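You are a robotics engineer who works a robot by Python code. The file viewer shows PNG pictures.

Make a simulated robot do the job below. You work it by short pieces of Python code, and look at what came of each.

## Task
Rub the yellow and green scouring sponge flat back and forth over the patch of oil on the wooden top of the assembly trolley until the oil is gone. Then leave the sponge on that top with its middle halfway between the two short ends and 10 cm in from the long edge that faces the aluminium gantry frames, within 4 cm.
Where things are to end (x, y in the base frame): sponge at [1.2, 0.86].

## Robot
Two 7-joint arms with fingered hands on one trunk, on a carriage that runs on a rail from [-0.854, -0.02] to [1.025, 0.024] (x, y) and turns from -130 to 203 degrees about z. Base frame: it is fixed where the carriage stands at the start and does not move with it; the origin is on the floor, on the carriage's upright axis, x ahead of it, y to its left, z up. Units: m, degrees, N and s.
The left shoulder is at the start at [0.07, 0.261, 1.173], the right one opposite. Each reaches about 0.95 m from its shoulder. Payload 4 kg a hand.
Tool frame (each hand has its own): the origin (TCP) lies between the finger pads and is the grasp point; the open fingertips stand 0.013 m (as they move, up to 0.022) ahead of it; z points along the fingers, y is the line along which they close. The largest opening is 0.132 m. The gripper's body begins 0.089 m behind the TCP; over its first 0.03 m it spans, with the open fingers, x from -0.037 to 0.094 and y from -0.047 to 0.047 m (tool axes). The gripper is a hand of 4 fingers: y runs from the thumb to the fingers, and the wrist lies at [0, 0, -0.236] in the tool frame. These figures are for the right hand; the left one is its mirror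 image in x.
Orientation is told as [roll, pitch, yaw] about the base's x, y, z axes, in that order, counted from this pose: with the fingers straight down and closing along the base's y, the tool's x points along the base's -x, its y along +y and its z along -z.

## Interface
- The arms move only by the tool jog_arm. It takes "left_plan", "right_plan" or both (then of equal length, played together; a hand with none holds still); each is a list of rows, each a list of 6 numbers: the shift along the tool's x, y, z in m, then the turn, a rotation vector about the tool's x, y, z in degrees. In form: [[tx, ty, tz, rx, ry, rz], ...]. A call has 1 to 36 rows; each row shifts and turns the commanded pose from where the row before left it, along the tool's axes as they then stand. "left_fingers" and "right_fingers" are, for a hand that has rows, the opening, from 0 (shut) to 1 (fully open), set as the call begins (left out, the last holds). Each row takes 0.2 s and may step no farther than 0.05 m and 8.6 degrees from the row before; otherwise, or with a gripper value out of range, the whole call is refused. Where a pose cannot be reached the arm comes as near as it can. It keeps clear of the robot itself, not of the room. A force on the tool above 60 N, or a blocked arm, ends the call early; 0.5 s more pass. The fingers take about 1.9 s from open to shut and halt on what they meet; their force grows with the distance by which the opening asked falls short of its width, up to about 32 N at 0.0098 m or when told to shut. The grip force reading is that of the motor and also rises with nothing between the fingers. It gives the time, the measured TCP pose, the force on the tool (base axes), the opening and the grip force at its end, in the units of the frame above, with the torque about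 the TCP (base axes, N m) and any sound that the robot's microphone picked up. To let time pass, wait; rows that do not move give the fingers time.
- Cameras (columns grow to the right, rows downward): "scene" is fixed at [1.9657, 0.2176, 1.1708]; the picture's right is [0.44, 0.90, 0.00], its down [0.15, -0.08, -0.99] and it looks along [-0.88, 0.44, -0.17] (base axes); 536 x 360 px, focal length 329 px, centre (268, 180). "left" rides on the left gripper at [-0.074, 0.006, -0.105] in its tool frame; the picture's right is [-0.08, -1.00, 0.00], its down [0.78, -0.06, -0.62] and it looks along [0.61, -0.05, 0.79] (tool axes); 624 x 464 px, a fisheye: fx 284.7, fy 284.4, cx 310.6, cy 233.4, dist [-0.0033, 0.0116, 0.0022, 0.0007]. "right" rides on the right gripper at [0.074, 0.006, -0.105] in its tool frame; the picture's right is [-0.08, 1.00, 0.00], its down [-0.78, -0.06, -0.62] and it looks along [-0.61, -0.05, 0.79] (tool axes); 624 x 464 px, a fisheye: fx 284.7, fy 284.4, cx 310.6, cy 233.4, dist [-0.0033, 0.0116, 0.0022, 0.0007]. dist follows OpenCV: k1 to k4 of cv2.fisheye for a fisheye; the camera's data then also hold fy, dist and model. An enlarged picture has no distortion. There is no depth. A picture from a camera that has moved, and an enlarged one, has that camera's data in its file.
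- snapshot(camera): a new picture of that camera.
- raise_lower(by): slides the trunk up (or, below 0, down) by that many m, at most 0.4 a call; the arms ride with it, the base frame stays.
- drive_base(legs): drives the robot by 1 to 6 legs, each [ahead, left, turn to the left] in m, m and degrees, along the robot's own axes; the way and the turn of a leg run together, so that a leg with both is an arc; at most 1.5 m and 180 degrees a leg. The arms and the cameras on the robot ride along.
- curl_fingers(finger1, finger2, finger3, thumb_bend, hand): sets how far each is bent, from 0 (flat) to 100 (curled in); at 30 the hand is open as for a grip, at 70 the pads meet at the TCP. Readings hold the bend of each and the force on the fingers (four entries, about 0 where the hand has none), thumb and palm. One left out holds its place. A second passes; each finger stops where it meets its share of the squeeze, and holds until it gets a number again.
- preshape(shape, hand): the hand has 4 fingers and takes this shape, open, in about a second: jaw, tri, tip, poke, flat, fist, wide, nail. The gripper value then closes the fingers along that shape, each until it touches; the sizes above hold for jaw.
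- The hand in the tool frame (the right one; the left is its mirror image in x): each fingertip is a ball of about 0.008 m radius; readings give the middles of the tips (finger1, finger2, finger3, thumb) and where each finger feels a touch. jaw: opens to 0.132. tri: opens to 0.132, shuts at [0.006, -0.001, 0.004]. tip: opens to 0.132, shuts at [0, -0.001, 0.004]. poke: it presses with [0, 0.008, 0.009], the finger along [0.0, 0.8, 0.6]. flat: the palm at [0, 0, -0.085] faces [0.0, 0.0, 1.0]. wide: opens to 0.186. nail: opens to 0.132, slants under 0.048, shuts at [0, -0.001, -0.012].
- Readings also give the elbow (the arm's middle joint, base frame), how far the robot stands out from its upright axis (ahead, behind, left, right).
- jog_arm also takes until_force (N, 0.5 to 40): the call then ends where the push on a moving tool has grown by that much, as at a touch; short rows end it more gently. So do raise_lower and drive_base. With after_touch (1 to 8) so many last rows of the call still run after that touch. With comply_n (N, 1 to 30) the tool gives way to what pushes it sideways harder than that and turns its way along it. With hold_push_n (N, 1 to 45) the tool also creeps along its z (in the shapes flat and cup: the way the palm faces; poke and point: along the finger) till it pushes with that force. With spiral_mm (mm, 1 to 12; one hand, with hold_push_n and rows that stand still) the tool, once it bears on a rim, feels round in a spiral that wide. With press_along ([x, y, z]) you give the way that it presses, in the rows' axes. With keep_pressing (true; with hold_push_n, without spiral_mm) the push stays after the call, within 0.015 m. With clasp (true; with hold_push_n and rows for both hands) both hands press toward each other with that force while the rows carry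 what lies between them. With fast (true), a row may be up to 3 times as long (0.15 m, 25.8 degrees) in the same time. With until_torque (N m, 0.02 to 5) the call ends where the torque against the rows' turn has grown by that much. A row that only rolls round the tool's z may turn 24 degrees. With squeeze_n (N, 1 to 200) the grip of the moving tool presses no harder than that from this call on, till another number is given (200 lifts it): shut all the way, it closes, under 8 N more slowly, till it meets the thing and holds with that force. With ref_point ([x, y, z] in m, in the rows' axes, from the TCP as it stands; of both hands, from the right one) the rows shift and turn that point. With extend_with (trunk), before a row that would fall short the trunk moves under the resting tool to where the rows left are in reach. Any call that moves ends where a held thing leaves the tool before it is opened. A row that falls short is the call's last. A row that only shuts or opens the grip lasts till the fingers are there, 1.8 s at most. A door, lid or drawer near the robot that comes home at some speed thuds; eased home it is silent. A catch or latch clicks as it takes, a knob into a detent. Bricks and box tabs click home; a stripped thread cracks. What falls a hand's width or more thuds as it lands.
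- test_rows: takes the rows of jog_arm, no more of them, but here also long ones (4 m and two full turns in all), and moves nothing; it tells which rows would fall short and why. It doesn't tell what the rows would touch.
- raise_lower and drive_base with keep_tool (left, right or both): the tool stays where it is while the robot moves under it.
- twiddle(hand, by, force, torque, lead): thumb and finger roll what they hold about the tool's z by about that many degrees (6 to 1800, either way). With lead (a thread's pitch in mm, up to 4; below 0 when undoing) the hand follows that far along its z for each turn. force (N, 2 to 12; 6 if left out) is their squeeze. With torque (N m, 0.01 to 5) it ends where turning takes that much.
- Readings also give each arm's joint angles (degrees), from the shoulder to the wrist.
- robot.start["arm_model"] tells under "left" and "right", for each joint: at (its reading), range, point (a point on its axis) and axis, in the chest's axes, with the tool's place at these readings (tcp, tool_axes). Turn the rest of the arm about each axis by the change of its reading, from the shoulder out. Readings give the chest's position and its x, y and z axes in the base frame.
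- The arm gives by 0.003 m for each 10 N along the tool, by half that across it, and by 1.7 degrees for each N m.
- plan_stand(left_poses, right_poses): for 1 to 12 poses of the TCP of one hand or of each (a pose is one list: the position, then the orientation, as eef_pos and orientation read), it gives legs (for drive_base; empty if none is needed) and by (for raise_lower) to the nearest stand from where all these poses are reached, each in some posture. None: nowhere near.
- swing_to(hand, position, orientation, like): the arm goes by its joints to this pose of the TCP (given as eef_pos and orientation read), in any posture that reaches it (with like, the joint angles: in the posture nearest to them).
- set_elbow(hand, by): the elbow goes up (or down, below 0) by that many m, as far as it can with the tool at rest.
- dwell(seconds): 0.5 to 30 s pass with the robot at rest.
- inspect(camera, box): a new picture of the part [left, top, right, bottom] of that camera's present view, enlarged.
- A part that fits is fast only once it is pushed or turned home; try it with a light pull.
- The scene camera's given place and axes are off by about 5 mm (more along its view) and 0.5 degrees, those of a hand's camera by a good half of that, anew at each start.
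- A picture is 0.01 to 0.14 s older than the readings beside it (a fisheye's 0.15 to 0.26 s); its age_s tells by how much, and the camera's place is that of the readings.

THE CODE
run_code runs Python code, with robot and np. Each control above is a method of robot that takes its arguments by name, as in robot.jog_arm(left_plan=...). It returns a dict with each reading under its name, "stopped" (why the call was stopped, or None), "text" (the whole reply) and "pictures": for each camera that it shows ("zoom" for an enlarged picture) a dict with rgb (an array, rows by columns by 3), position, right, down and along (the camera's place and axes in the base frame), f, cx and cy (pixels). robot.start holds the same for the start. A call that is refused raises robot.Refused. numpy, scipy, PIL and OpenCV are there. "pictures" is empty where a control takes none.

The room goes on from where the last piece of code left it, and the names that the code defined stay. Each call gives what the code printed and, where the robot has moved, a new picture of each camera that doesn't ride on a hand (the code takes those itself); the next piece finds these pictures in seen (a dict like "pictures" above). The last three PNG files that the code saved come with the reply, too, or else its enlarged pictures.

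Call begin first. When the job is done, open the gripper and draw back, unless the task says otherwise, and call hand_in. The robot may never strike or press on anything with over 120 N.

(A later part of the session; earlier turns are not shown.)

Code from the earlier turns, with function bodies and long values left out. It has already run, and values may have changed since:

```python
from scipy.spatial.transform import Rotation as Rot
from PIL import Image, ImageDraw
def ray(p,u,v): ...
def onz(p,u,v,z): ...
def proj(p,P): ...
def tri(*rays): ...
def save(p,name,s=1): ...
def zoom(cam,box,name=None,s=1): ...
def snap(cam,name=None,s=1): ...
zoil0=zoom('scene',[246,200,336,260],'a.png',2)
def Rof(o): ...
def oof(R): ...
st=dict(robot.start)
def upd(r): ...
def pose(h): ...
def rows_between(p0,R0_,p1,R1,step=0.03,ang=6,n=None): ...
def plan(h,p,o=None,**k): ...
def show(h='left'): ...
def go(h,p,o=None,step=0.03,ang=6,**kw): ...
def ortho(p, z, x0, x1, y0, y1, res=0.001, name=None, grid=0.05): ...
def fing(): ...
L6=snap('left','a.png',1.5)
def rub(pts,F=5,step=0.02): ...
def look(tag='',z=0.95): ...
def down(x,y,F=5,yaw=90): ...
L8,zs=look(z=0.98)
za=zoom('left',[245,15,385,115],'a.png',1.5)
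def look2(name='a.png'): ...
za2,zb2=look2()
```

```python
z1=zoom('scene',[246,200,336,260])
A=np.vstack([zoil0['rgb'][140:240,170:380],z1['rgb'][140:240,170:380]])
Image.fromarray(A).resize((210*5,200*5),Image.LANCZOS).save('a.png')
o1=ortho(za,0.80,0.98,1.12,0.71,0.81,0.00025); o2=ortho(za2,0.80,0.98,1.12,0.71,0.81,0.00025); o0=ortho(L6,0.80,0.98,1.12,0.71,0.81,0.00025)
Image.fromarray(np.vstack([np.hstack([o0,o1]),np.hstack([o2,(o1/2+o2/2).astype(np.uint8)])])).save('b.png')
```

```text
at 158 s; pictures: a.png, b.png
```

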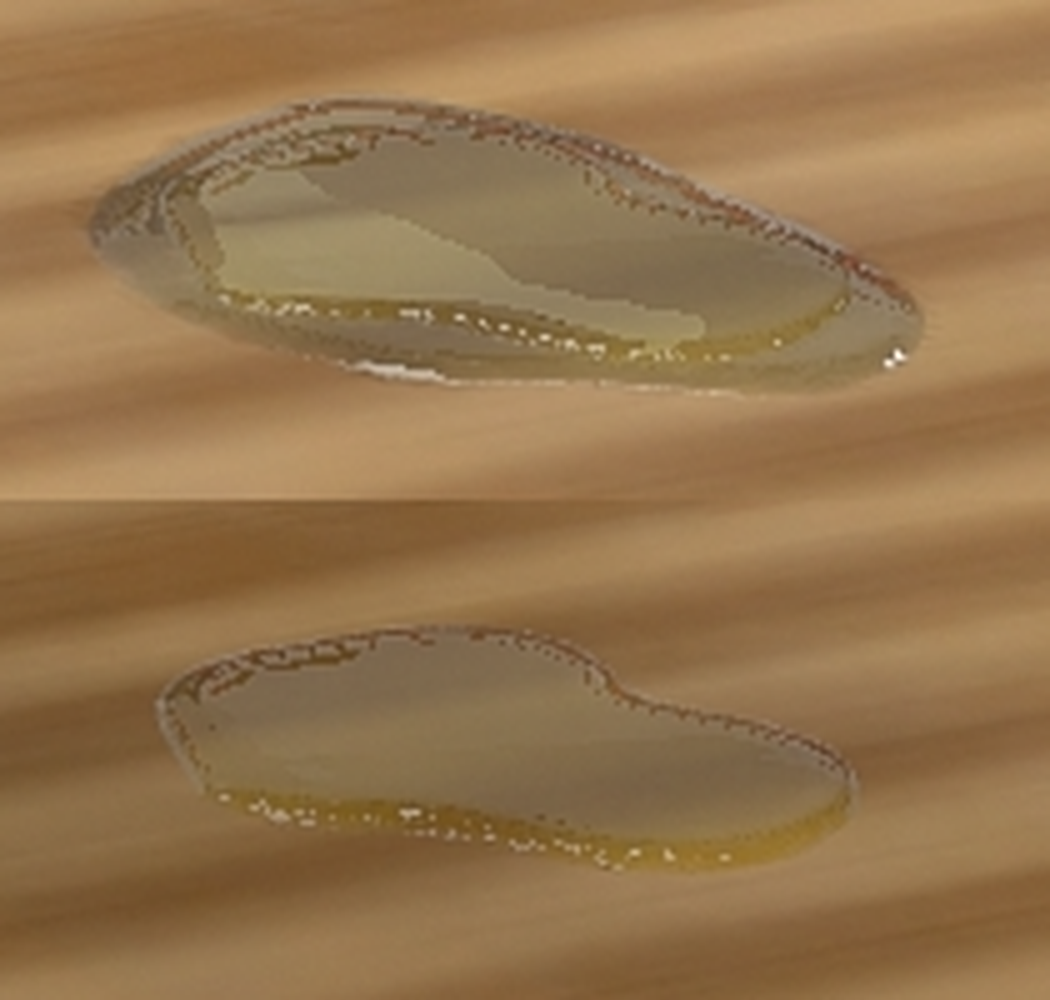

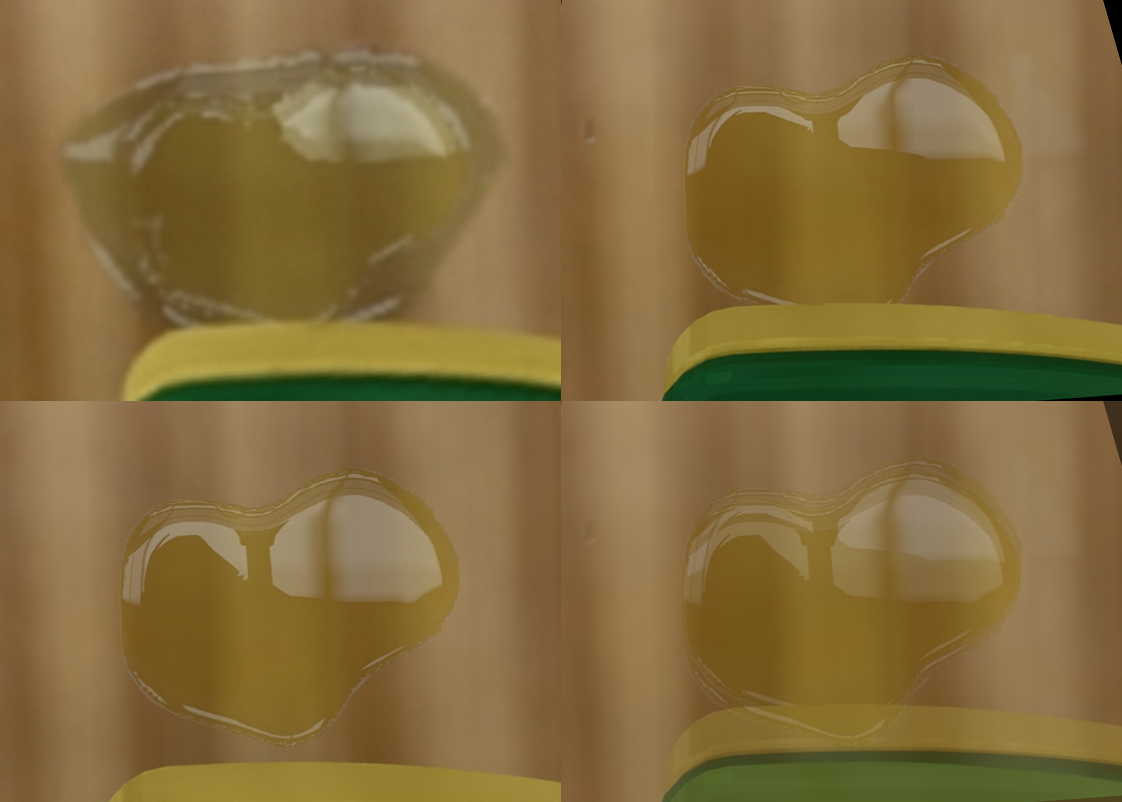

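```python
down(1.045,0.76,F=6)
r=upd(robot.jog_arm(left_plan=[[0]*6]*36,hold_push_n=6)); show()
r=upd(robot.dwell(seconds=8)); show()
r=rub([(1.0,0.76),(1.10,0.76),(1.0,0.76),(1.10,0.76),(1.045,0.76)],F=5.5,step=0.006)
snap('left','d.png',1.5)
r=rub([(0.99,0.76),(1.11,0.76)]*4+[(1.045,0.76)],F=5.5,step=0.02)
za3,zb3=look2()
```

```text
t 159.8 stop: None | left [1.0451, 0.7589, 0.8415] [0.1, 0.2, 90.2] F [0.9, 0.9, -0.1] M [-0.01, 0.0, -0.03] w 0.0399 g 1.5 
   q [30.2, 124.4, -96.3, 95.0, -45.2, 36.7, -55.1] elbow [0.8895, 0.606, 1.3288] base [0.9174, 0.0277, 0.5] chest z 1.1723
t 160.9 stop: None | left [1.0461, 0.761, 0.8273] [-0.1, -0.2, 89.5] F [0.5, -0.8, 0.2] M [0.01, 0.05, 0.01] w 0.0399 g 1.5 
   q [30.6, 122.7, -97.5, 94.4, -45.5, 34.8, -55.4] elbow [0.8914, 0.6129, 1.3207] base [0.9174, 0.0277, 0.5] chest z 1.1723
t 162.3 stop: None | left [1.046, 0.7602, 0.8208] [-0.1, -0.3, 89.5] F [-0.7, 0.3, 4.2] M [0.02, 0.0, 0.0] w 0.0401 g 1.8 
   q [30.7, 122.0, -98.0, 94.1, -45.5, 34.2, -55.4] elbow [0.8932, 0.6146, 1.3165] base [0.9174, 0.0277, 0.5] chest z 1.1723
t 169.8 stop: None | left [1.0461, 0.7596, 0.8191] [-0.1, -0.3, 89.5] F [0.2, 0.1, 6.1] M [-0.02, -0.01, 0.01] w 0.0401 g 2.2 
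   q [30.8, 121.7, -98.3, 94.0, -45.5, 33.9, -55.4] elbow [0.8949, 0.6165, 1.314] base [0.9174, 0.0277, 0.5] chest z 1.172
t 177.8 stop: None | left [1.0461, 0.7597, 0.8191] [-0.1, -0.3, 89.6] F [0.1, 1.1, 6.1] M [0.0, -0.06, -0.03] w 0.0401 g 2.2 
   q [30.8, 121.7, -98.3, 94.0, -45.5, 33.9, -55.4] elbow [0.8949, 0.6165, 1.314] base [0.9174, 0.0277, 0.5] chest z 1.172
t 185.5 stop: None | left [1.0359, 0.7599, 0.8191] [-0.2, -0.3, 89.5] F [2.2, 0.6, 4.8] M [-0.05, -0.03, 0.04] w 0.0383 g 2.9 
   q [31.6, 122.3, -100.1, 94.3, -44.6, 33.3, -57.2] elbow [0.8878, 0.6139, 1.3145] base [0.9174, 0.0277, 0.5] chest z 1.172
t 192.5 stop: None | left [1.0457, 0.7586, 0.8193] [-0.2, -0.3, 89.5] F [2.4, 0.1, 4.4] M [0.03, -0.06, 0.02] w 0.0401 g 1.9 
   q [30.1, 121.7, -98.2, 94.2, -44.6, 33.5, -56.2] elbow [0.8953, 0.6145, 1.318] base [0.9174, 0.0277, 0.5] chest z 1.172
t 200.2 stop: None | left [1.0499, 0.7614, 0.8193] [-0.2, -0.3, 89.5] F [2.0, -0.1, 4.3] M [-0.01, -0.08, -0.02] w 0.0406 g 4.0 
   q [28.3, 121.3, -97.2, 93.8, -42.9, 33.1, -57.0] elbow [0.8994, 0.6169, 1.3176] base [0.9174, 0.0277, 0.5] chest z 1.172
t 203.3 stop: None | left [1.0461, 0.7622, 0.8186] [-0.4, -0.3, 89.5] F [2.3, -0.3, 5.1] M [-0.02, -0.04, 0.01] w 0.0394 g 0.7 
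   q [28.5, 121.6, -98.1, 94.1, -42.2, 32.6, -58.0] elbow [0.8999, 0.6164, 1.3194] base [0.9174, 0.0277, 0.5] chest z 1.172
t 204.3 stop: None | left [1.0449, 0.7602, 0.8467] [0.1, 0.1, 90.0] F [-0.4, 0.2, -0.2] M [0.0, 0.01, -0.02] w 0.04 g 1.1 
   q [27.5, 125.0, -95.5, 95.4, -42.0, 35.9, -57.5] elbow [0.8939, 0.6094, 1.3372] base [0.9174, 0.0277, 0.5] chest z 1.1709
t 206.1 stop: None | left [1.0512, 0.7073, 0.9807] [0.2, -0.2, 90.0] F [0.4, 1.0, -0.8] M [-0.01, -0.01, 0.01] w 0.04 g 0.7 
   q [25.0, 144.2, -84.8, 108.4, -41.1, 45.9, -54.2] elbow [0.8689, 0.526, 1.4288] base [0.9174, 0.0277, 0.5] chest z 1.1709
at 206 s; pictures: scene, c.png, a.png, b.png
```

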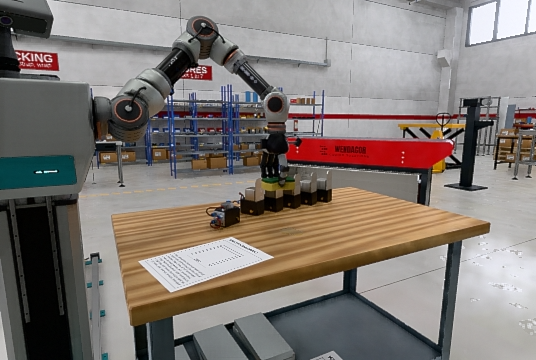

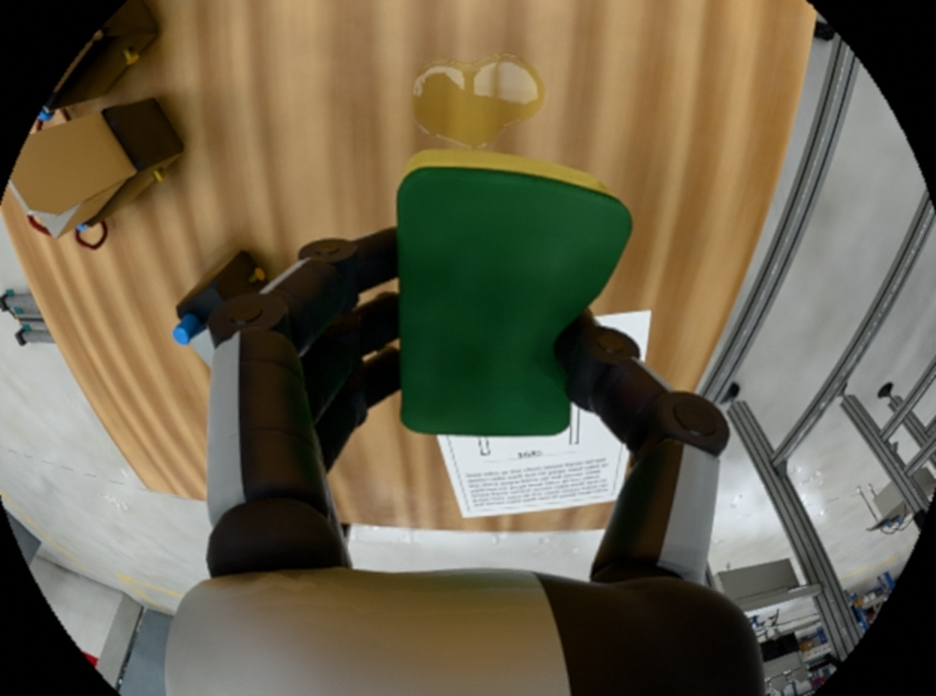

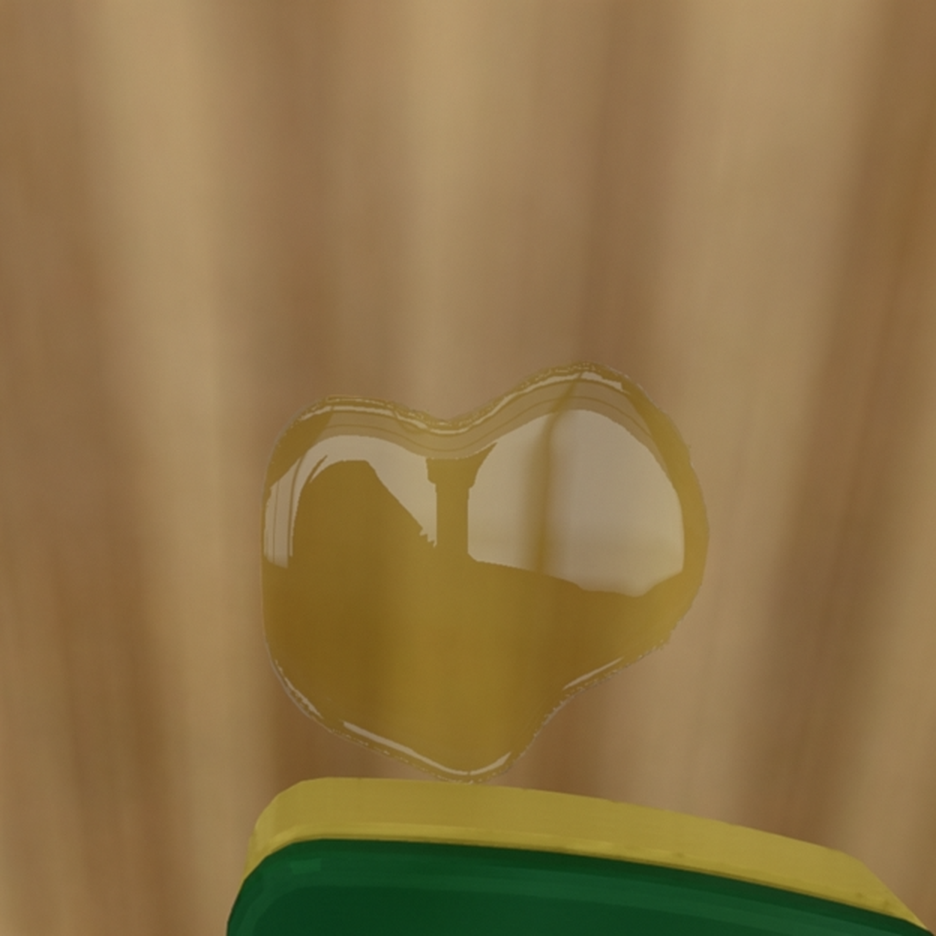

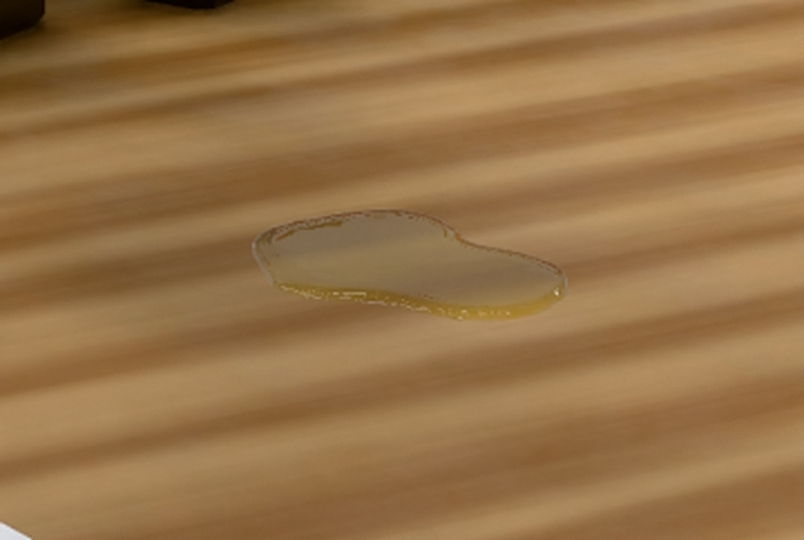

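```python
go('left',[1.047,0.76,0.845],[0,0,90],step=0.02)
go('left',[1.047,0.76,0.8235],[0,0,90],step=0.005)
r=upd(robot.jog_arm(left_plan=[[0]*6]*6,left_fingers=0.62)); show()
go('left',[1.047,0.76,0.87],[0,0,90],step=0.01)
La=snap('left','a.png',1.5)
ortho(La,0.83,0.97,1.13,0.68,0.84,0.00025,'b.png',0.02)
r=upd(robot.jog_arm(left_plan=[[0]*6]*6,left_fingers=0.12)); show(); fing()
```

```text
t 208.2 stop: None | left [1.046, 0.7603, 0.8447] [0.1, -0.1, 90.1] F [0.4, -0.2, -0.4] M [0.03, -0.04, -0.01] w 0.04 g 0.8 
   q [27.9, 124.7, -95.4, 95.2, -42.9, 36.0, -56.7] elbow [0.8941, 0.6064, 1.3377] base [0.9174, 0.0277, 0.5] chest z 1.1709
t 209.5 stop: None | left [1.0455, 0.7575, 0.8232] [0.1, -0.1, 90.1] F [0.4, 0.2, 0.4] M [-0.01, -0.01, -0.02] w 0.04 g 0.9 
   q [28.0, 122.3, -97.0, 94.8, -43.2, 33.5, -56.2] elbow [0.9003, 0.6127, 1.3227] base [0.9174, 0.0277, 0.5] chest z 1.1709
t 211.4 stop: None | left [1.0454, 0.7574, 0.8228] [0.2, -0.1, 90.1] F [-0.6, -0.1, 0.1] M [0.04, 0.04, -0.02] w 0.0824 g 0.1 
   q [28.0, 122.3, -97.0, 94.8, -43.2, 33.5, -56.2] elbow [0.9003, 0.6127, 1.3227] base [0.9174, 0.0277, 0.5] chest z 1.1709
t 212.8 stop: None | left [1.0479, 0.7617, 0.8703] [-0.3, 0.2, 90.1] F [0.1, 0.2, -0.1] M [0.02, -0.02, 0.01] w 0.0824 g 0.0 
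   q [28.1, 127.6, -93.7, 96.0, -42.2, 38.7, -57.3] elbow [0.8873, 0.5955, 1.352] base [0.9174, 0.0277, 0.5] chest z 1.1709
t 215.6 stop: None | left [1.0478, 0.7619, 0.8698] [-0.3, 0.2, 90.1] F [-1.2, -0.1, 0.2] M [-0.01, 0.02, -0.01] w 0.0162 g 0.0 
   q [28.1, 127.5, -93.8, 96.0, -42.2, 38.6, -57.3] elbow [0.8873, 0.5955, 1.352] base [0.9174, 0.0277, 0.5] chest z 1.1709
[66.0, 65.0, 65.0, 65.0] [0.0, 0.0, 0.1, 0.0, 0.0, 0.0] [[-0.0229, 0.0142, 0.0052], [-0.0003, 0.0161, 0.0051], [0.0226, 0.0158, 0.0051], [0.0001, -0.0173, 0.0038]]
at 216 s; pictures: scene, a.png, b.png
```

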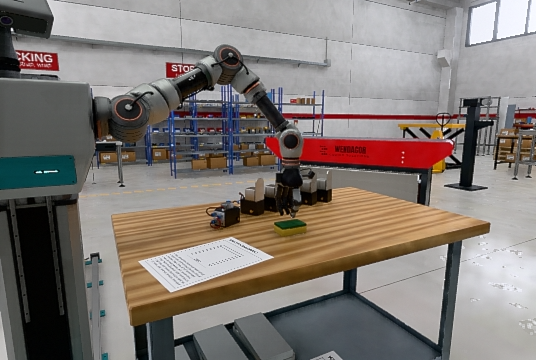

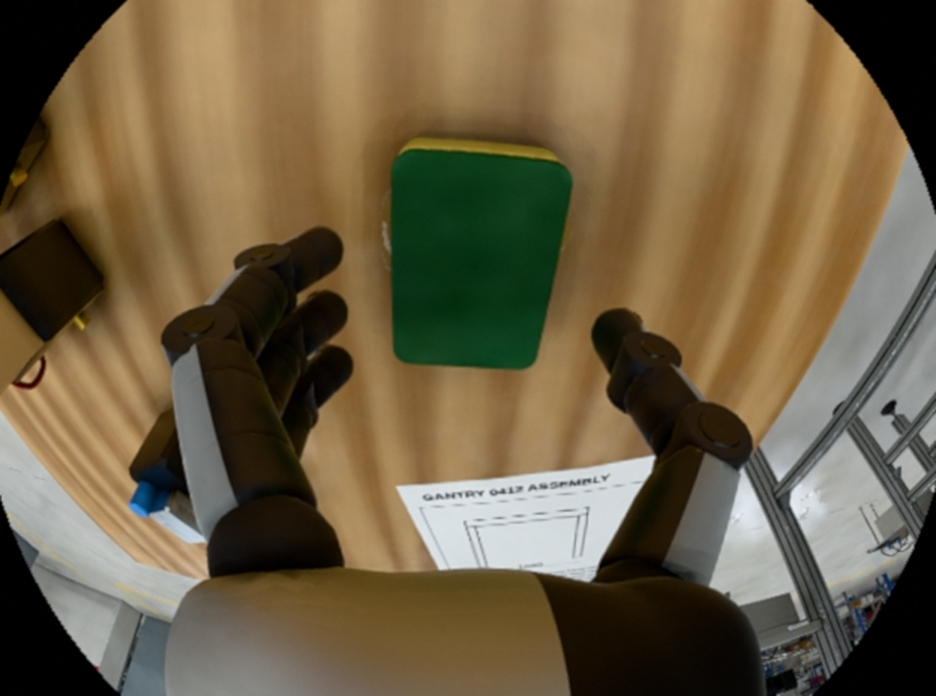

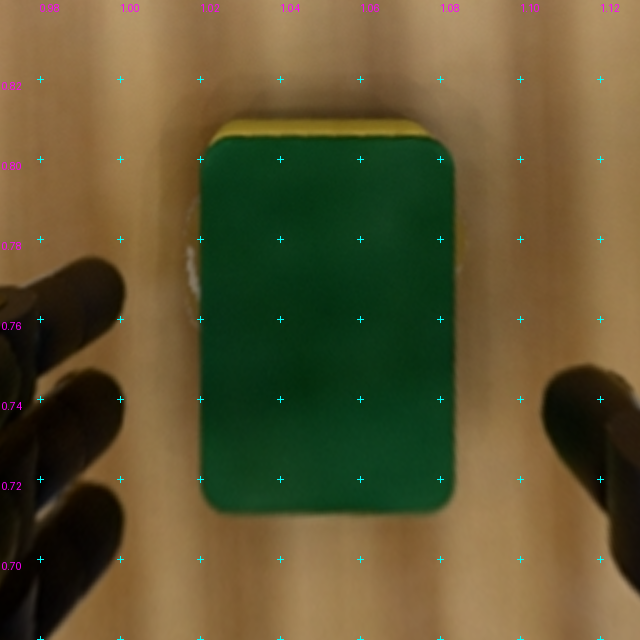

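```python
go('left',[1.054,0.759,0.848],[0,0,90],step=0.008)
r=upd(robot.jog_arm(left_plan=[[0]*6]*20,hold_push_n=14)); show(); fing()
zoom('scene',[246,190,336,250],'a.png',1.5)
if st['left_eef_pos'][2]>0.818:
    r=rub([(1.054,0.79),(1.054,0.73),(1.054,0.76)],F=14,step=0.012); fing()
snap('left','b.png',1.5)
zoom('scene',[246,190,336,250],'c.png',1.5)
```

```text
t 216.7 stop: None | left [1.0548, 0.7578, 0.847] [0.2, 0.0, 90.0] F [-0.4, 0.4, -0.3] M [0.0, 0.03, 0.0] w 0.0162 g 0.0 
   q [26.6, 124.6, -93.6, 95.6, -43.2, 36.1, -55.3] elbow [0.8988, 0.6087, 1.3389] base [0.9174, 0.0277, 0.5] chest z 1.1709
t 220.9 stop: None | left [1.0539, 0.7567, 0.8358] [0.3, -0.1, 90.1] F [0.4, -0.7, 13.9] M [0.02, 0.09, 0.0] w 0.0156 g 0.0 
   q [26.7, 123.0, -94.5, 94.9, -43.3, 35.0, -55.2] elbow [0.9045, 0.6102, 1.3314] base [0.9174, 0.0277, 0.5] chest z 1.1719
[65.0, 65.0, 65.0, 66.0] [0.0, 0.1, 0.1, 0.0, 0.1, 0.1] [[-0.0236, 0.0165, 0.0051], [-0.0003, 0.0161, 0.0051], [0.0226, 0.0158, 0.0051], [0.0001, -0.0173, 0.0038]]
t 223.5 stop: None | left [1.0546, 0.7571, 0.835] [0.3, 0.2, 90.1] F [-0.1, -6.0, 14.7] M [-0.09, 0.1, 0.04] w 0.0163 g 0.0 
   q [26.9, 122.7, -94.7, 94.4, -43.0, 35.4, -55.6] elbow [0.9041, 0.6129, 1.3282] base [0.9174, 0.0277, 0.5] chest z 1.1719
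[65.0, 65.0, 65.0, 65.0] [0.0, 0.1, 0.0, 0.0, 0.0, 0.0] [[-0.0236, 0.0165, 0.0051], [-0.0003, 0.0161, 0.0051], [0.0226, 0.0158, 0.0051], [-0.0001, -0.0176, 0.0028]]
at 224 s; pictures: scene, a.png, b.png, c.png
```

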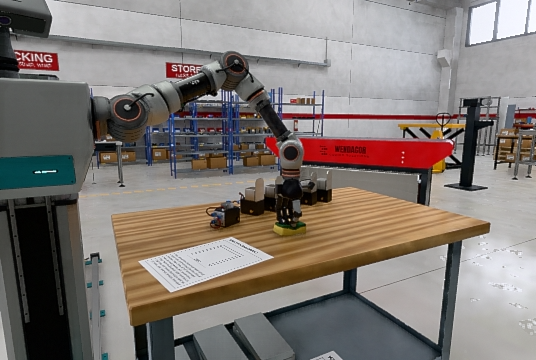

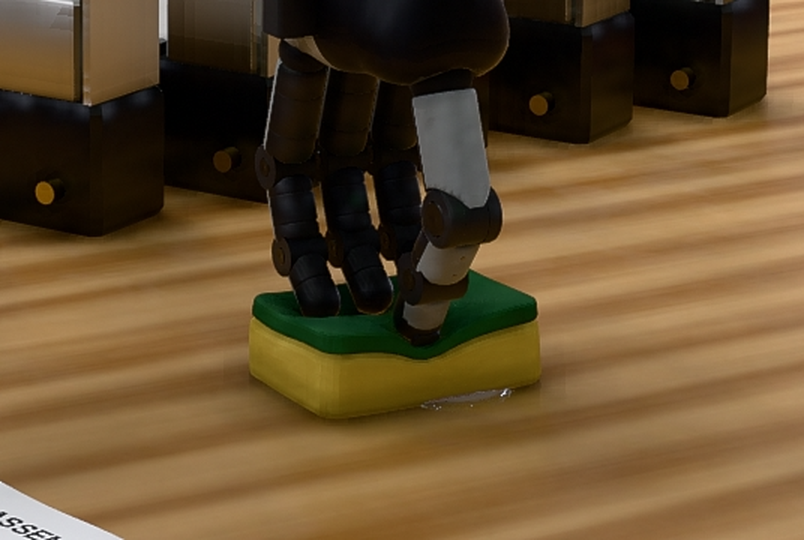

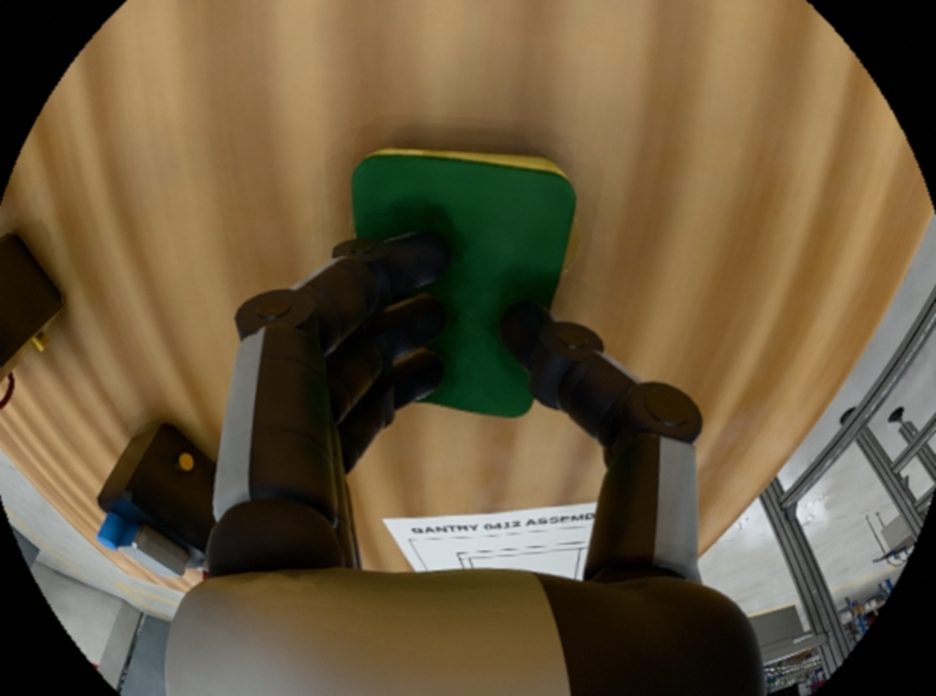

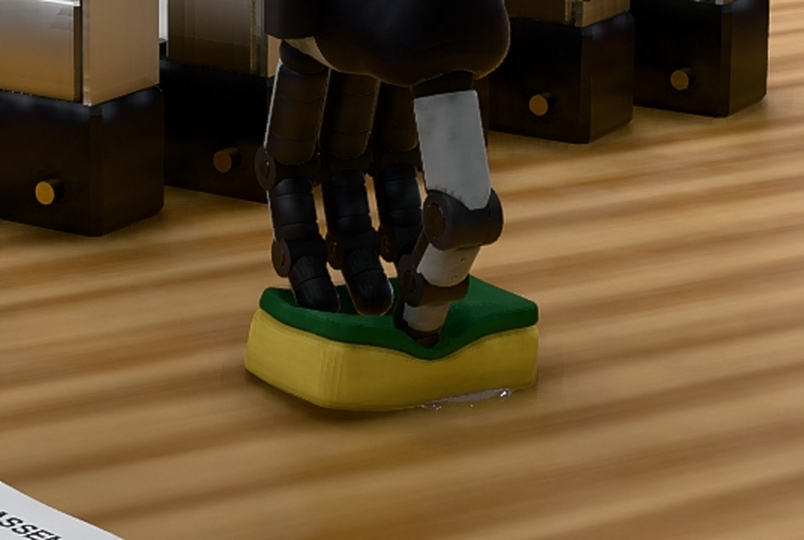

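```python
r=rub([(1.054,0.81),(1.054,0.71)]*3,F=14,step=0.02)
snap('left','a.png',1.5)
zoom('scene',[236,190,326,250],'b.png',1.5)
```

```text
t 229.6 stop: None | left [1.0535, 0.7162, 0.8337] [0.2, -0.6, 90.0] F [0.0, 7.1, 15.0] M [0.13, 0.07, -0.03] w 0.0161 g 0.1 
   q [22.7, 125.7, -93.0, 103.8, -46.7, 28.8, -49.4] elbow [0.9078, 0.6052, 1.3498] base [0.9174, 0.0277, 0.5] chest z 1.1717
at 230 s; pictures: scene, a.png, b.png
```

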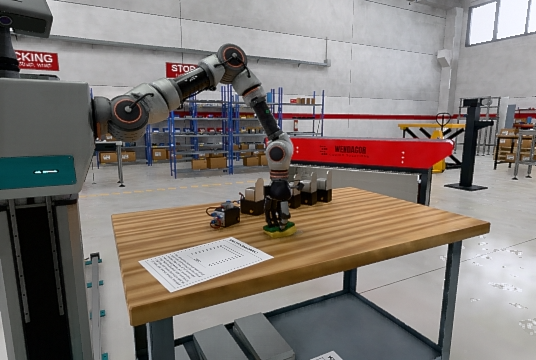

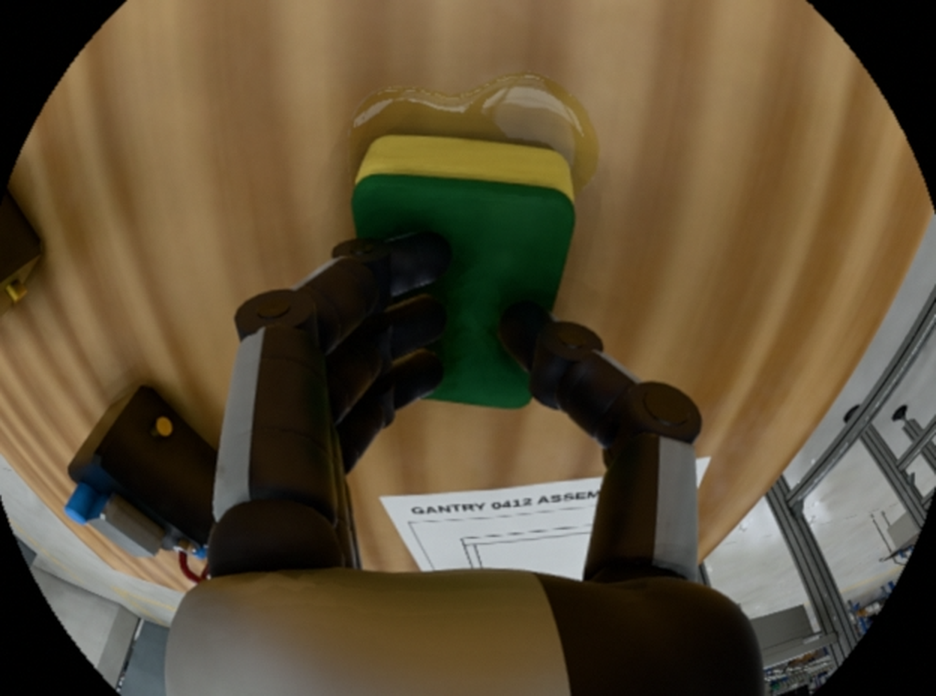

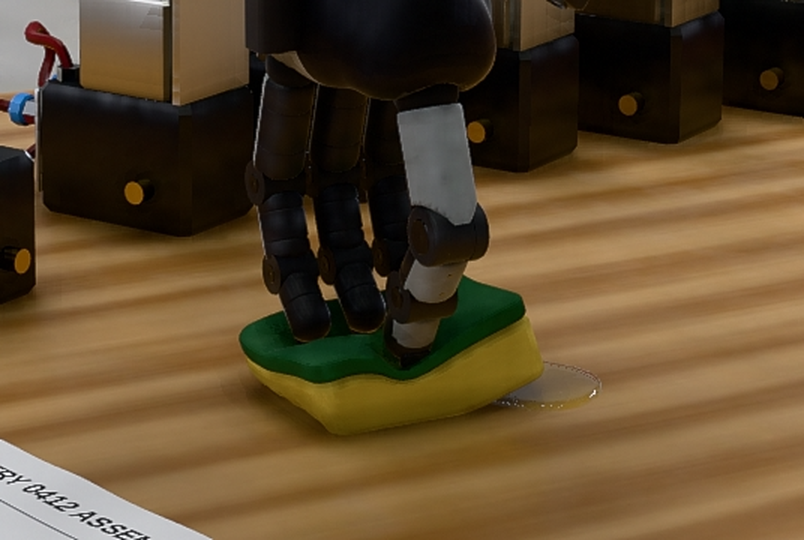

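```python
for x in (1.035,1.055,1.075):
    r=rub([(x,0.81),(x,0.715)]*3,F=14,step=0.02)
    if r['stopped'] or st['left_eef_pos'][2]<0.825: break
r=rub([(1.075,0.76),(1.075,0.86)],F=10,step=0.02)
snap('left','c.png',1.5)
zb4=zoom('scene',[261,212,321,252],'b.png',1.5)
def tint(z):
    o=ortho(z,0.80,0.98,1.12,0.68,0.81,0.0005).astype(float)
    def m(x0,x1,y0,y1): return o[int((0.81-y1)/.0005):int((0.81-y0)/.0005),int((x0-.98)/.0005):int((x1-.98)/.0005)].reshape(-1,3).mean(0)
    return m(1.03,1.05,0.74,0.75)
def tint_s(z):
    o=z['rgb'].astype(float); return (o[165:185,210:280].reshape(-1,3).mean(0)/o[225:245,210:280].reshape(-1,3).mean(0)).round(3)
print(tint_s(zb2),tint_s(zb3),tint_s(zb4))
```

```text
t 236.1 stop: None | left [1.0356, 0.7149, 0.8335] [0.3, -0.6, 90.0] F [-0.6, 6.4, 14.1] M [0.12, 0.13, -0.04] w 0.017 g 0.1 
   q [24.7, 126.8, -96.5, 104.5, -46.0, 27.9, -52.2] elbow [0.8971, 0.5991, 1.3498] base [0.9174, 0.0277, 0.5] chest z 1.1717
t 242.6 stop: None | left [1.0554, 0.7156, 0.8344] [0.2, -0.6, 90.0] F [0.2, 6.1, 14.6] M [0.13, 0.13, -0.06] w 0.0152 g 0.0 
   q [22.4, 125.7, -92.7, 103.9, -46.6, 28.6, -49.3] elbow [0.9137, 0.605, 1.3496] base [0.9174, 0.0277, 0.5] chest z 1.1717
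t 249.2 stop: None | left [1.0748, 0.7149, 0.8351] [0.2, -0.6, 90.0] F [0.5, 5.6, 14.6] M [0.13, 0.12, -0.07] w 0.0151 g 0.0 
   q [20.2, 124.5, -88.9, 103.0, -47.3, 29.7, -46.5] elbow [0.9227, 0.6064, 1.3464] base [0.9174, 0.0277, 0.5] chest z 1.1717
t 251.3 stop: None | left [1.0743, 0.8541, 0.8367] [0.2, 0.3, 90.1] F [-0.2, -4.8, 11.0] M [-0.07, 0.07, 0.02] w 0.0155 g 0.0 
   q [28.6, 113.2, -93.2, 70.8, -35.9, 48.2, -65.6] elbow [0.9254, 0.6372, 1.2753] base [0.9174, 0.0277, 0.5] chest z 1.1728
[0.896 0.948 0.977] [0.847 0.888 0.891] [0.921 0.965 0.96 ]
at 251 s; pictures: scene, c.png, b.png
```

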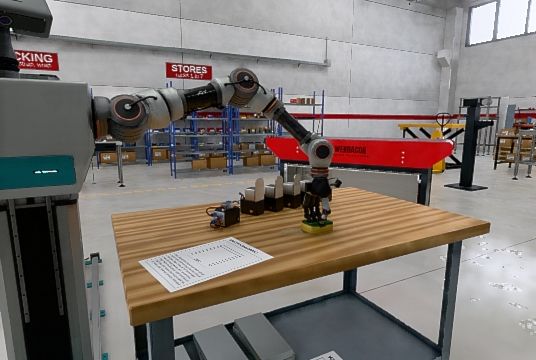

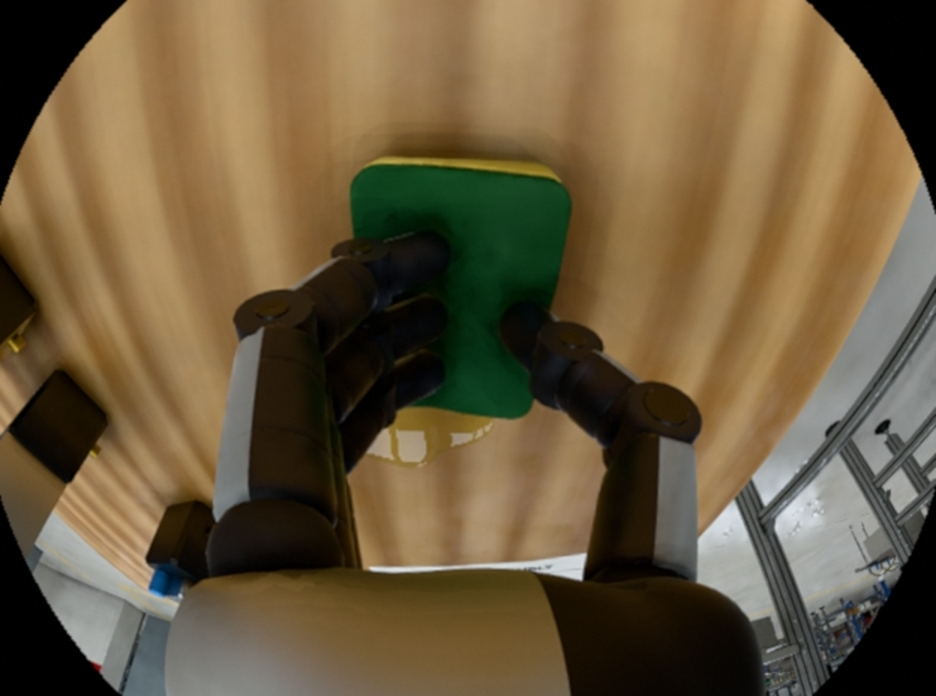

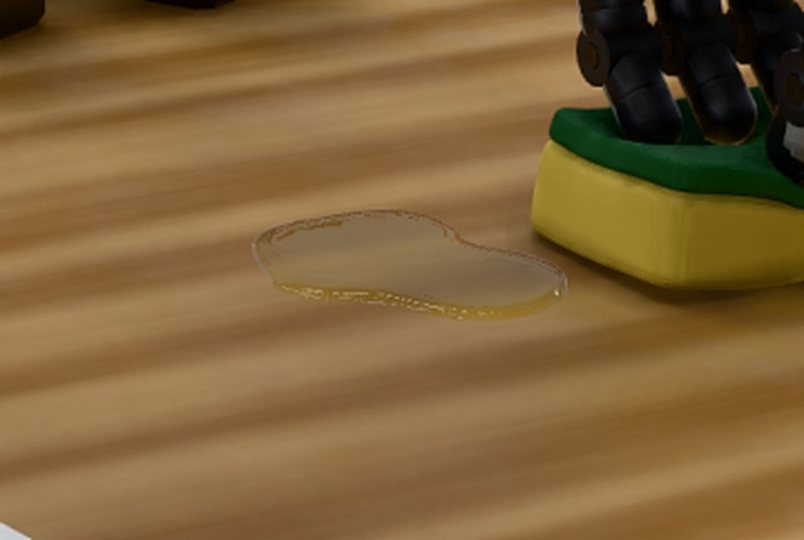

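```python
r=rub([(1.14,0.79)],F=8,step=0.01)
p,_=pose('left')
go('left',[p[0],p[1],0.86],[0,0,90],step=0.005)
go('left',[p[0],p[1],0.93],[0,0,90],step=0.015,left_fingers=0.95)
Lb=snap('left','a.png',1.5)
ortho(Lb,0.83,1.04,1.24,0.69,0.89,0.0003,'b.png',0.02)
def Rt(t,yaw=180):  # wrist leans toward +x by t degrees
    return Rot.from_euler('y',t,degrees=True).as_matrix()@Rof([0,0,yaw])
p0,R0_=pose('left')
def chain(poses):
    a,Ra=pose('left'); rows=[]
    for b,Rb in poses:
        b=np.array(b,float); rows+=rows_between(a,Ra,b,Rb,step=0.2,ang=25); a,Ra=b,Rb
    return rows
print(robot.test_rows(left_plan=chain([([1.14,0.79,0.9],Rt(0)),([1.14,0.79,0.825],Rt(-25)),([1.14,0.79,0.88],Rt(0)),([1.14,0.79,0.835],Rt(62)),([1.14,0.79,0.92],Rt(0)),([1.14,0.79,0.835],Rt(-48))]))['text'])
```

```text
t 253.7 stop: None | left [1.1392, 0.7943, 0.8382] [0.4, -0.3, 90.0] F [-2.9, 2.8, 9.3] M [0.05, 0.13, -0.04] w 0.0154 g 0.0 
   q [19.5, 114.6, -78.5, 82.2, -45.9, 44.7, -48.7] elbow [0.947, 0.634, 1.2937] base [0.9174, 0.0277, 0.5] chest z 1.1723
t 255.2 stop: None | left [1.1411, 0.7935, 0.8553] [-0.4, 0.3, 90.0] F [0.3, 0.5, -0.5] M [0.04, 0.03, 0.0] w 0.0157 g 0.0 
   q [20.7, 116.5, -78.4, 83.1, -44.8, 46.1, -49.6] elbow [0.9403, 0.6297, 1.3041] base [0.9174, 0.0277, 0.5] chest z 1.1724
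t 256.7 stop: None | left [1.1399, 0.7942, 0.9297] [0.0, -0.2, 90.0] F [0.1, 1.0, -0.7] M [-0.02, -0.03, 0.0] w 0.1193 g 0.1 
   q [20.8, 124.0, -74.2, 84.9, -43.8, 53.1, -49.9] elbow [0.9233, 0.6097, 1.3453] base [0.9174, 0.0277, 0.5] chest z 1.1724
every row is in reach
left fingertips at the last pose, as now bent (base frame): [[1.127, 0.719, 0.816], [1.143, 0.718, 0.833], [1.158, 0.72, 0.85], [1.142, 0.86, 0.833]]
at 257 s; pictures: scene, a.png, b.png
```

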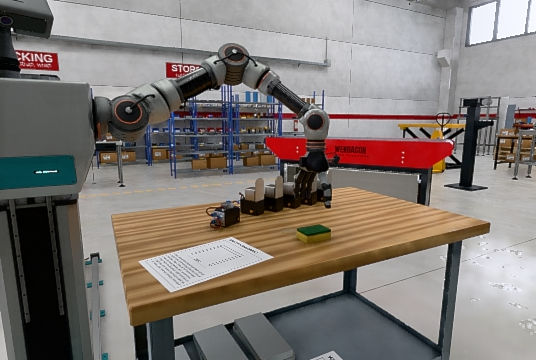

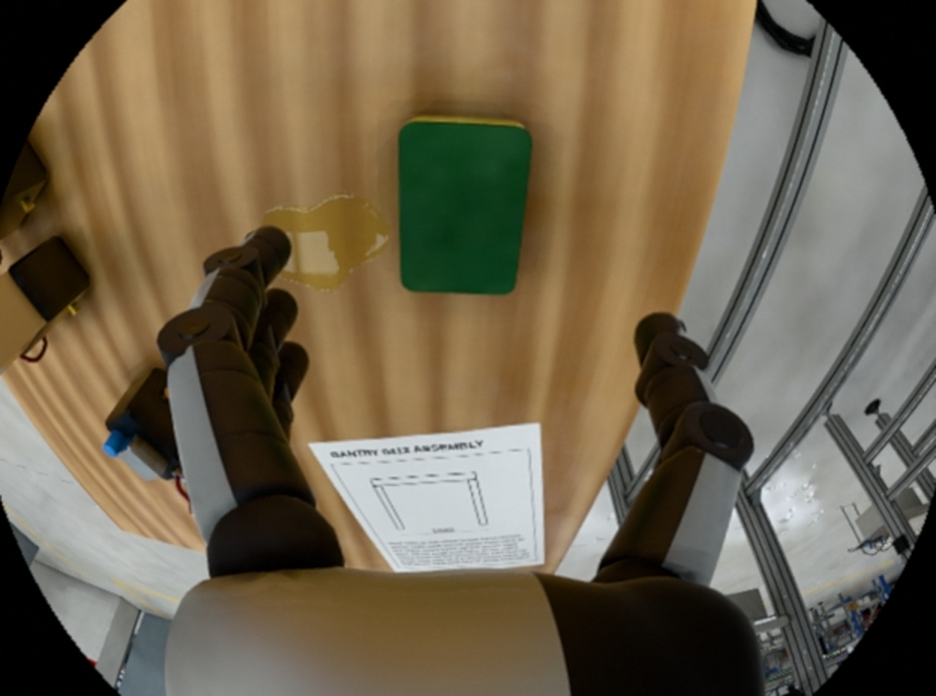

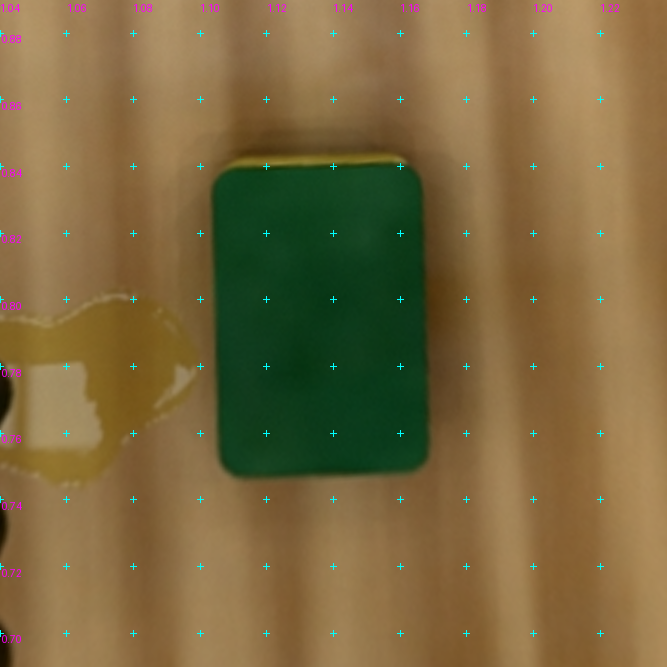

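```python
def goR(p,R,**k): return go('left',p,oof(R),**k)
goR([1.12,0.794,0.90],Rt(0,181),step=0.02,ang=6)
goR([1.118,0.794,0.87],Rt(-25,181),step=0.015,ang=4)
snap('left','a.png',1.5)
goR([1.132,0.794,0.835],Rt(-25,181),step=0.008)
rows=plan('left',[1.134,0.794,0.8265],oof(Rt(-25,181)),step=0.002)
r=upd(robot.jog_arm(left_plan=rows,until_force=3)); show()
snap('left','b.png',1.5)
zoom('scene',[268,190,358,250],'c.png',1.5)
```

```text
t 260.3 stop: None | left [1.12, 0.7954, 0.8998] [0.3, 0.1, -178.9] F [-0.5, 0.0, 0.3] M [-0.02, -0.04, 0.01] w 0.1262 g 0.0 
   q [2.9, 127.1, -78.3, 90.0, -19.3, 39.8, 23.1] elbow [0.9795, 0.5993, 1.3705] base [0.9174, 0.0277, 0.5] chest z 1.1724
t 262.0 stop: None | left [1.1184, 0.7926, 0.8699] [0.4, 24.8, -179.1] F [-0.1, 0.5, 0.1] M [0.01, -0.02, 0.01] w 0.1262 g 0.1 
   q [42.4, 125.4, -105.2, 94.9, -10.4, 29.2, 0.9] elbow [0.8504, 0.6052, 1.3072] base [0.9174, 0.0277, 0.5] chest z 1.1724
t 263.4 stop: None | left [1.1296, 0.7944, 0.8351] [0.6, 25.2, -178.9] F [0.5, -0.1, -0.2] M [-0.01, -0.01, 0.02] w 0.1262 g 0.0 
   q [45.5, 120.8, -108.7, 92.6, -9.0, 26.7, -0.7] elbow [0.8583, 0.6176, 1.2816] base [0.9174, 0.0277, 0.5] chest z 1.1724
t 264.9 stop: None | left [1.1354, 0.7931, 0.8283] [0.5, 25.0, -178.7] F [-0.5, -0.8, -1.2] M [0.02, 0.02, 0.02] w 0.1262 g 0.0 
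   q [45.4, 119.6, -108.8, 92.6, -8.9, 25.4, -0.2] elbow [0.8663, 0.6223, 1.2748] base [0.9174, 0.0277, 0.5] chest z 1.1724
at 265 s; pictures: scene, a.png, b.png, c.png
```

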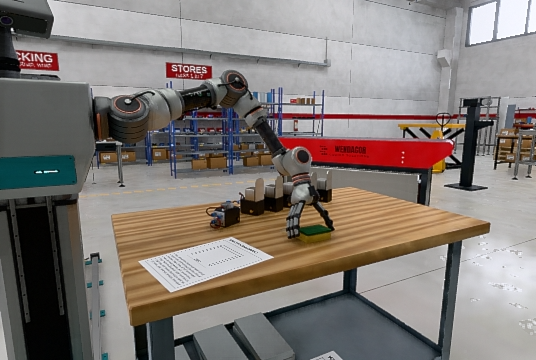

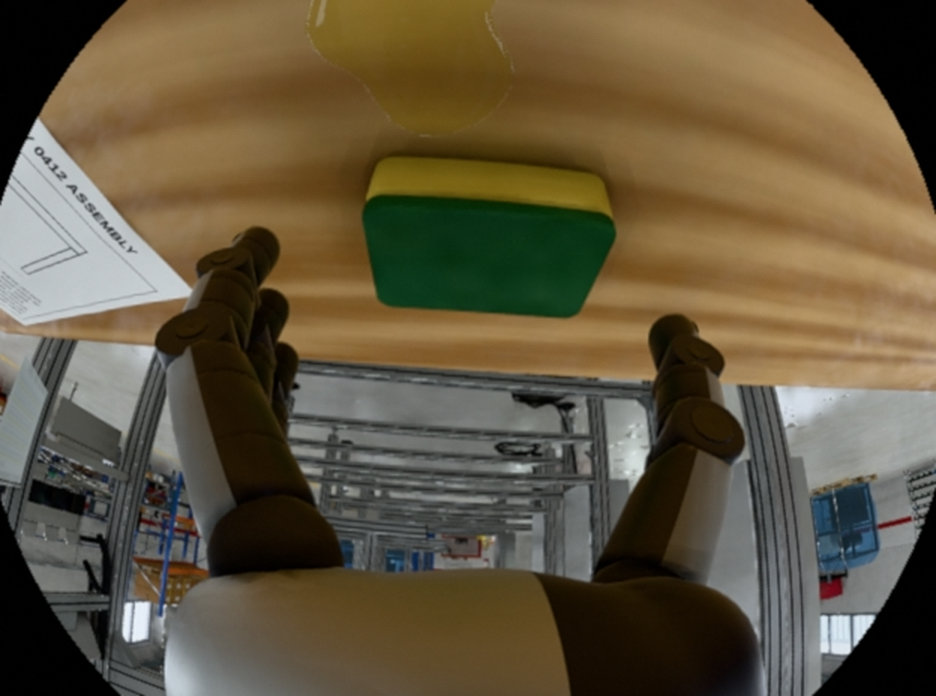

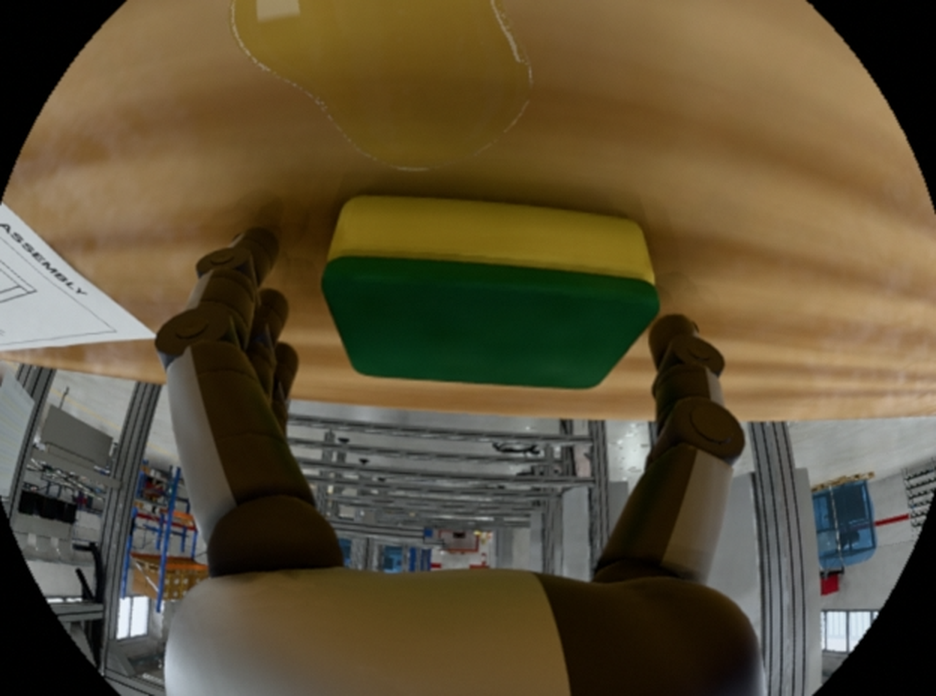

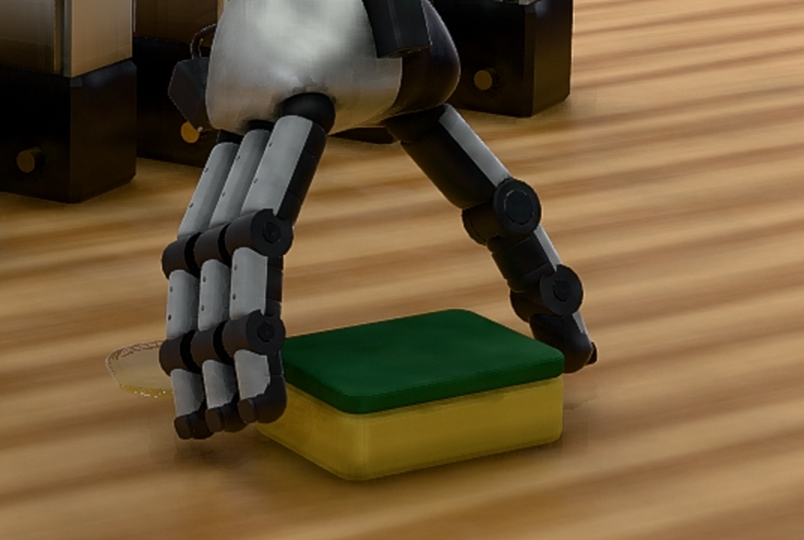

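```python
rows=plan('left',[1.135,0.794,0.8245],oof(Rt(-25,181)),step=0.001)
r=upd(robot.jog_arm(left_plan=rows,until_force=3)); show()
r=upd(robot.jog_arm(left_plan=[[0]*6]*6,left_fingers=0.57)); show()
r=upd(robot.dwell(seconds=1)); fing()
zoom('scene',[268,190,358,250],'a.png',1.5)
goR([1.135,0.794,0.855],Rt(-25,181),step=0.005)
snap('left','b.png',1.5)
zoom('scene',[268,190,358,250],'c.png',1.5)
```

```text
t 266.1 stop: None | left [1.1357, 0.7944, 0.8243] [0.5, 25.0, -178.7] F [-0.1, -0.2, 0.2] M [0.02, 0.03, 0.03] w 0.1262 g 0.0 
   q [45.9, 119.2, -109.6, 92.0, -8.6, 25.4, -0.7] elbow [0.8647, 0.6217, 1.2717] base [0.9174, 0.0277, 0.5] chest z 1.1724
t 268.4 stop: None | left [1.1342, 0.7946, 0.8257] [0.5, 25.0, -178.7] F [-0.1, -0.3, 3.6] M [-0.08, 0.01, 0.01] w 0.059 g 1.6 
   q [45.8, 119.2, -109.4, 92.0, -8.7, 25.6, -0.6] elbow [0.8643, 0.6219, 1.2747] base [0.9174, 0.0277, 0.5] chest z 1.1724
[54.0, 53.0, 55.0, 48.0] [2.3, 0.0, 0.0, 0.0, 0.0, 0.0] [[-0.0221, 0.0347, 0.0049], [-0.0007, 0.0359, 0.0062], [0.0235, 0.0327, 0.0054], [-0.0002, -0.0454, 0.003]]
t 270.9 stop: None | left [1.1357, 0.7914, 0.8525] [0.4, 24.9, -179.2] F [0.1, -0.4, -0.4] M [-0.01, -0.04, -0.02] w 0.063 g 0.3 
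   q [42.2, 122.0, -105.0, 93.7, -9.9, 27.3, 1.4] elbow [0.8627, 0.615, 1.2939] base [0.9174, 0.0277, 0.5] chest z 1.1724
at 271 s; pictures: scene, a.png, b.png, c.png
```

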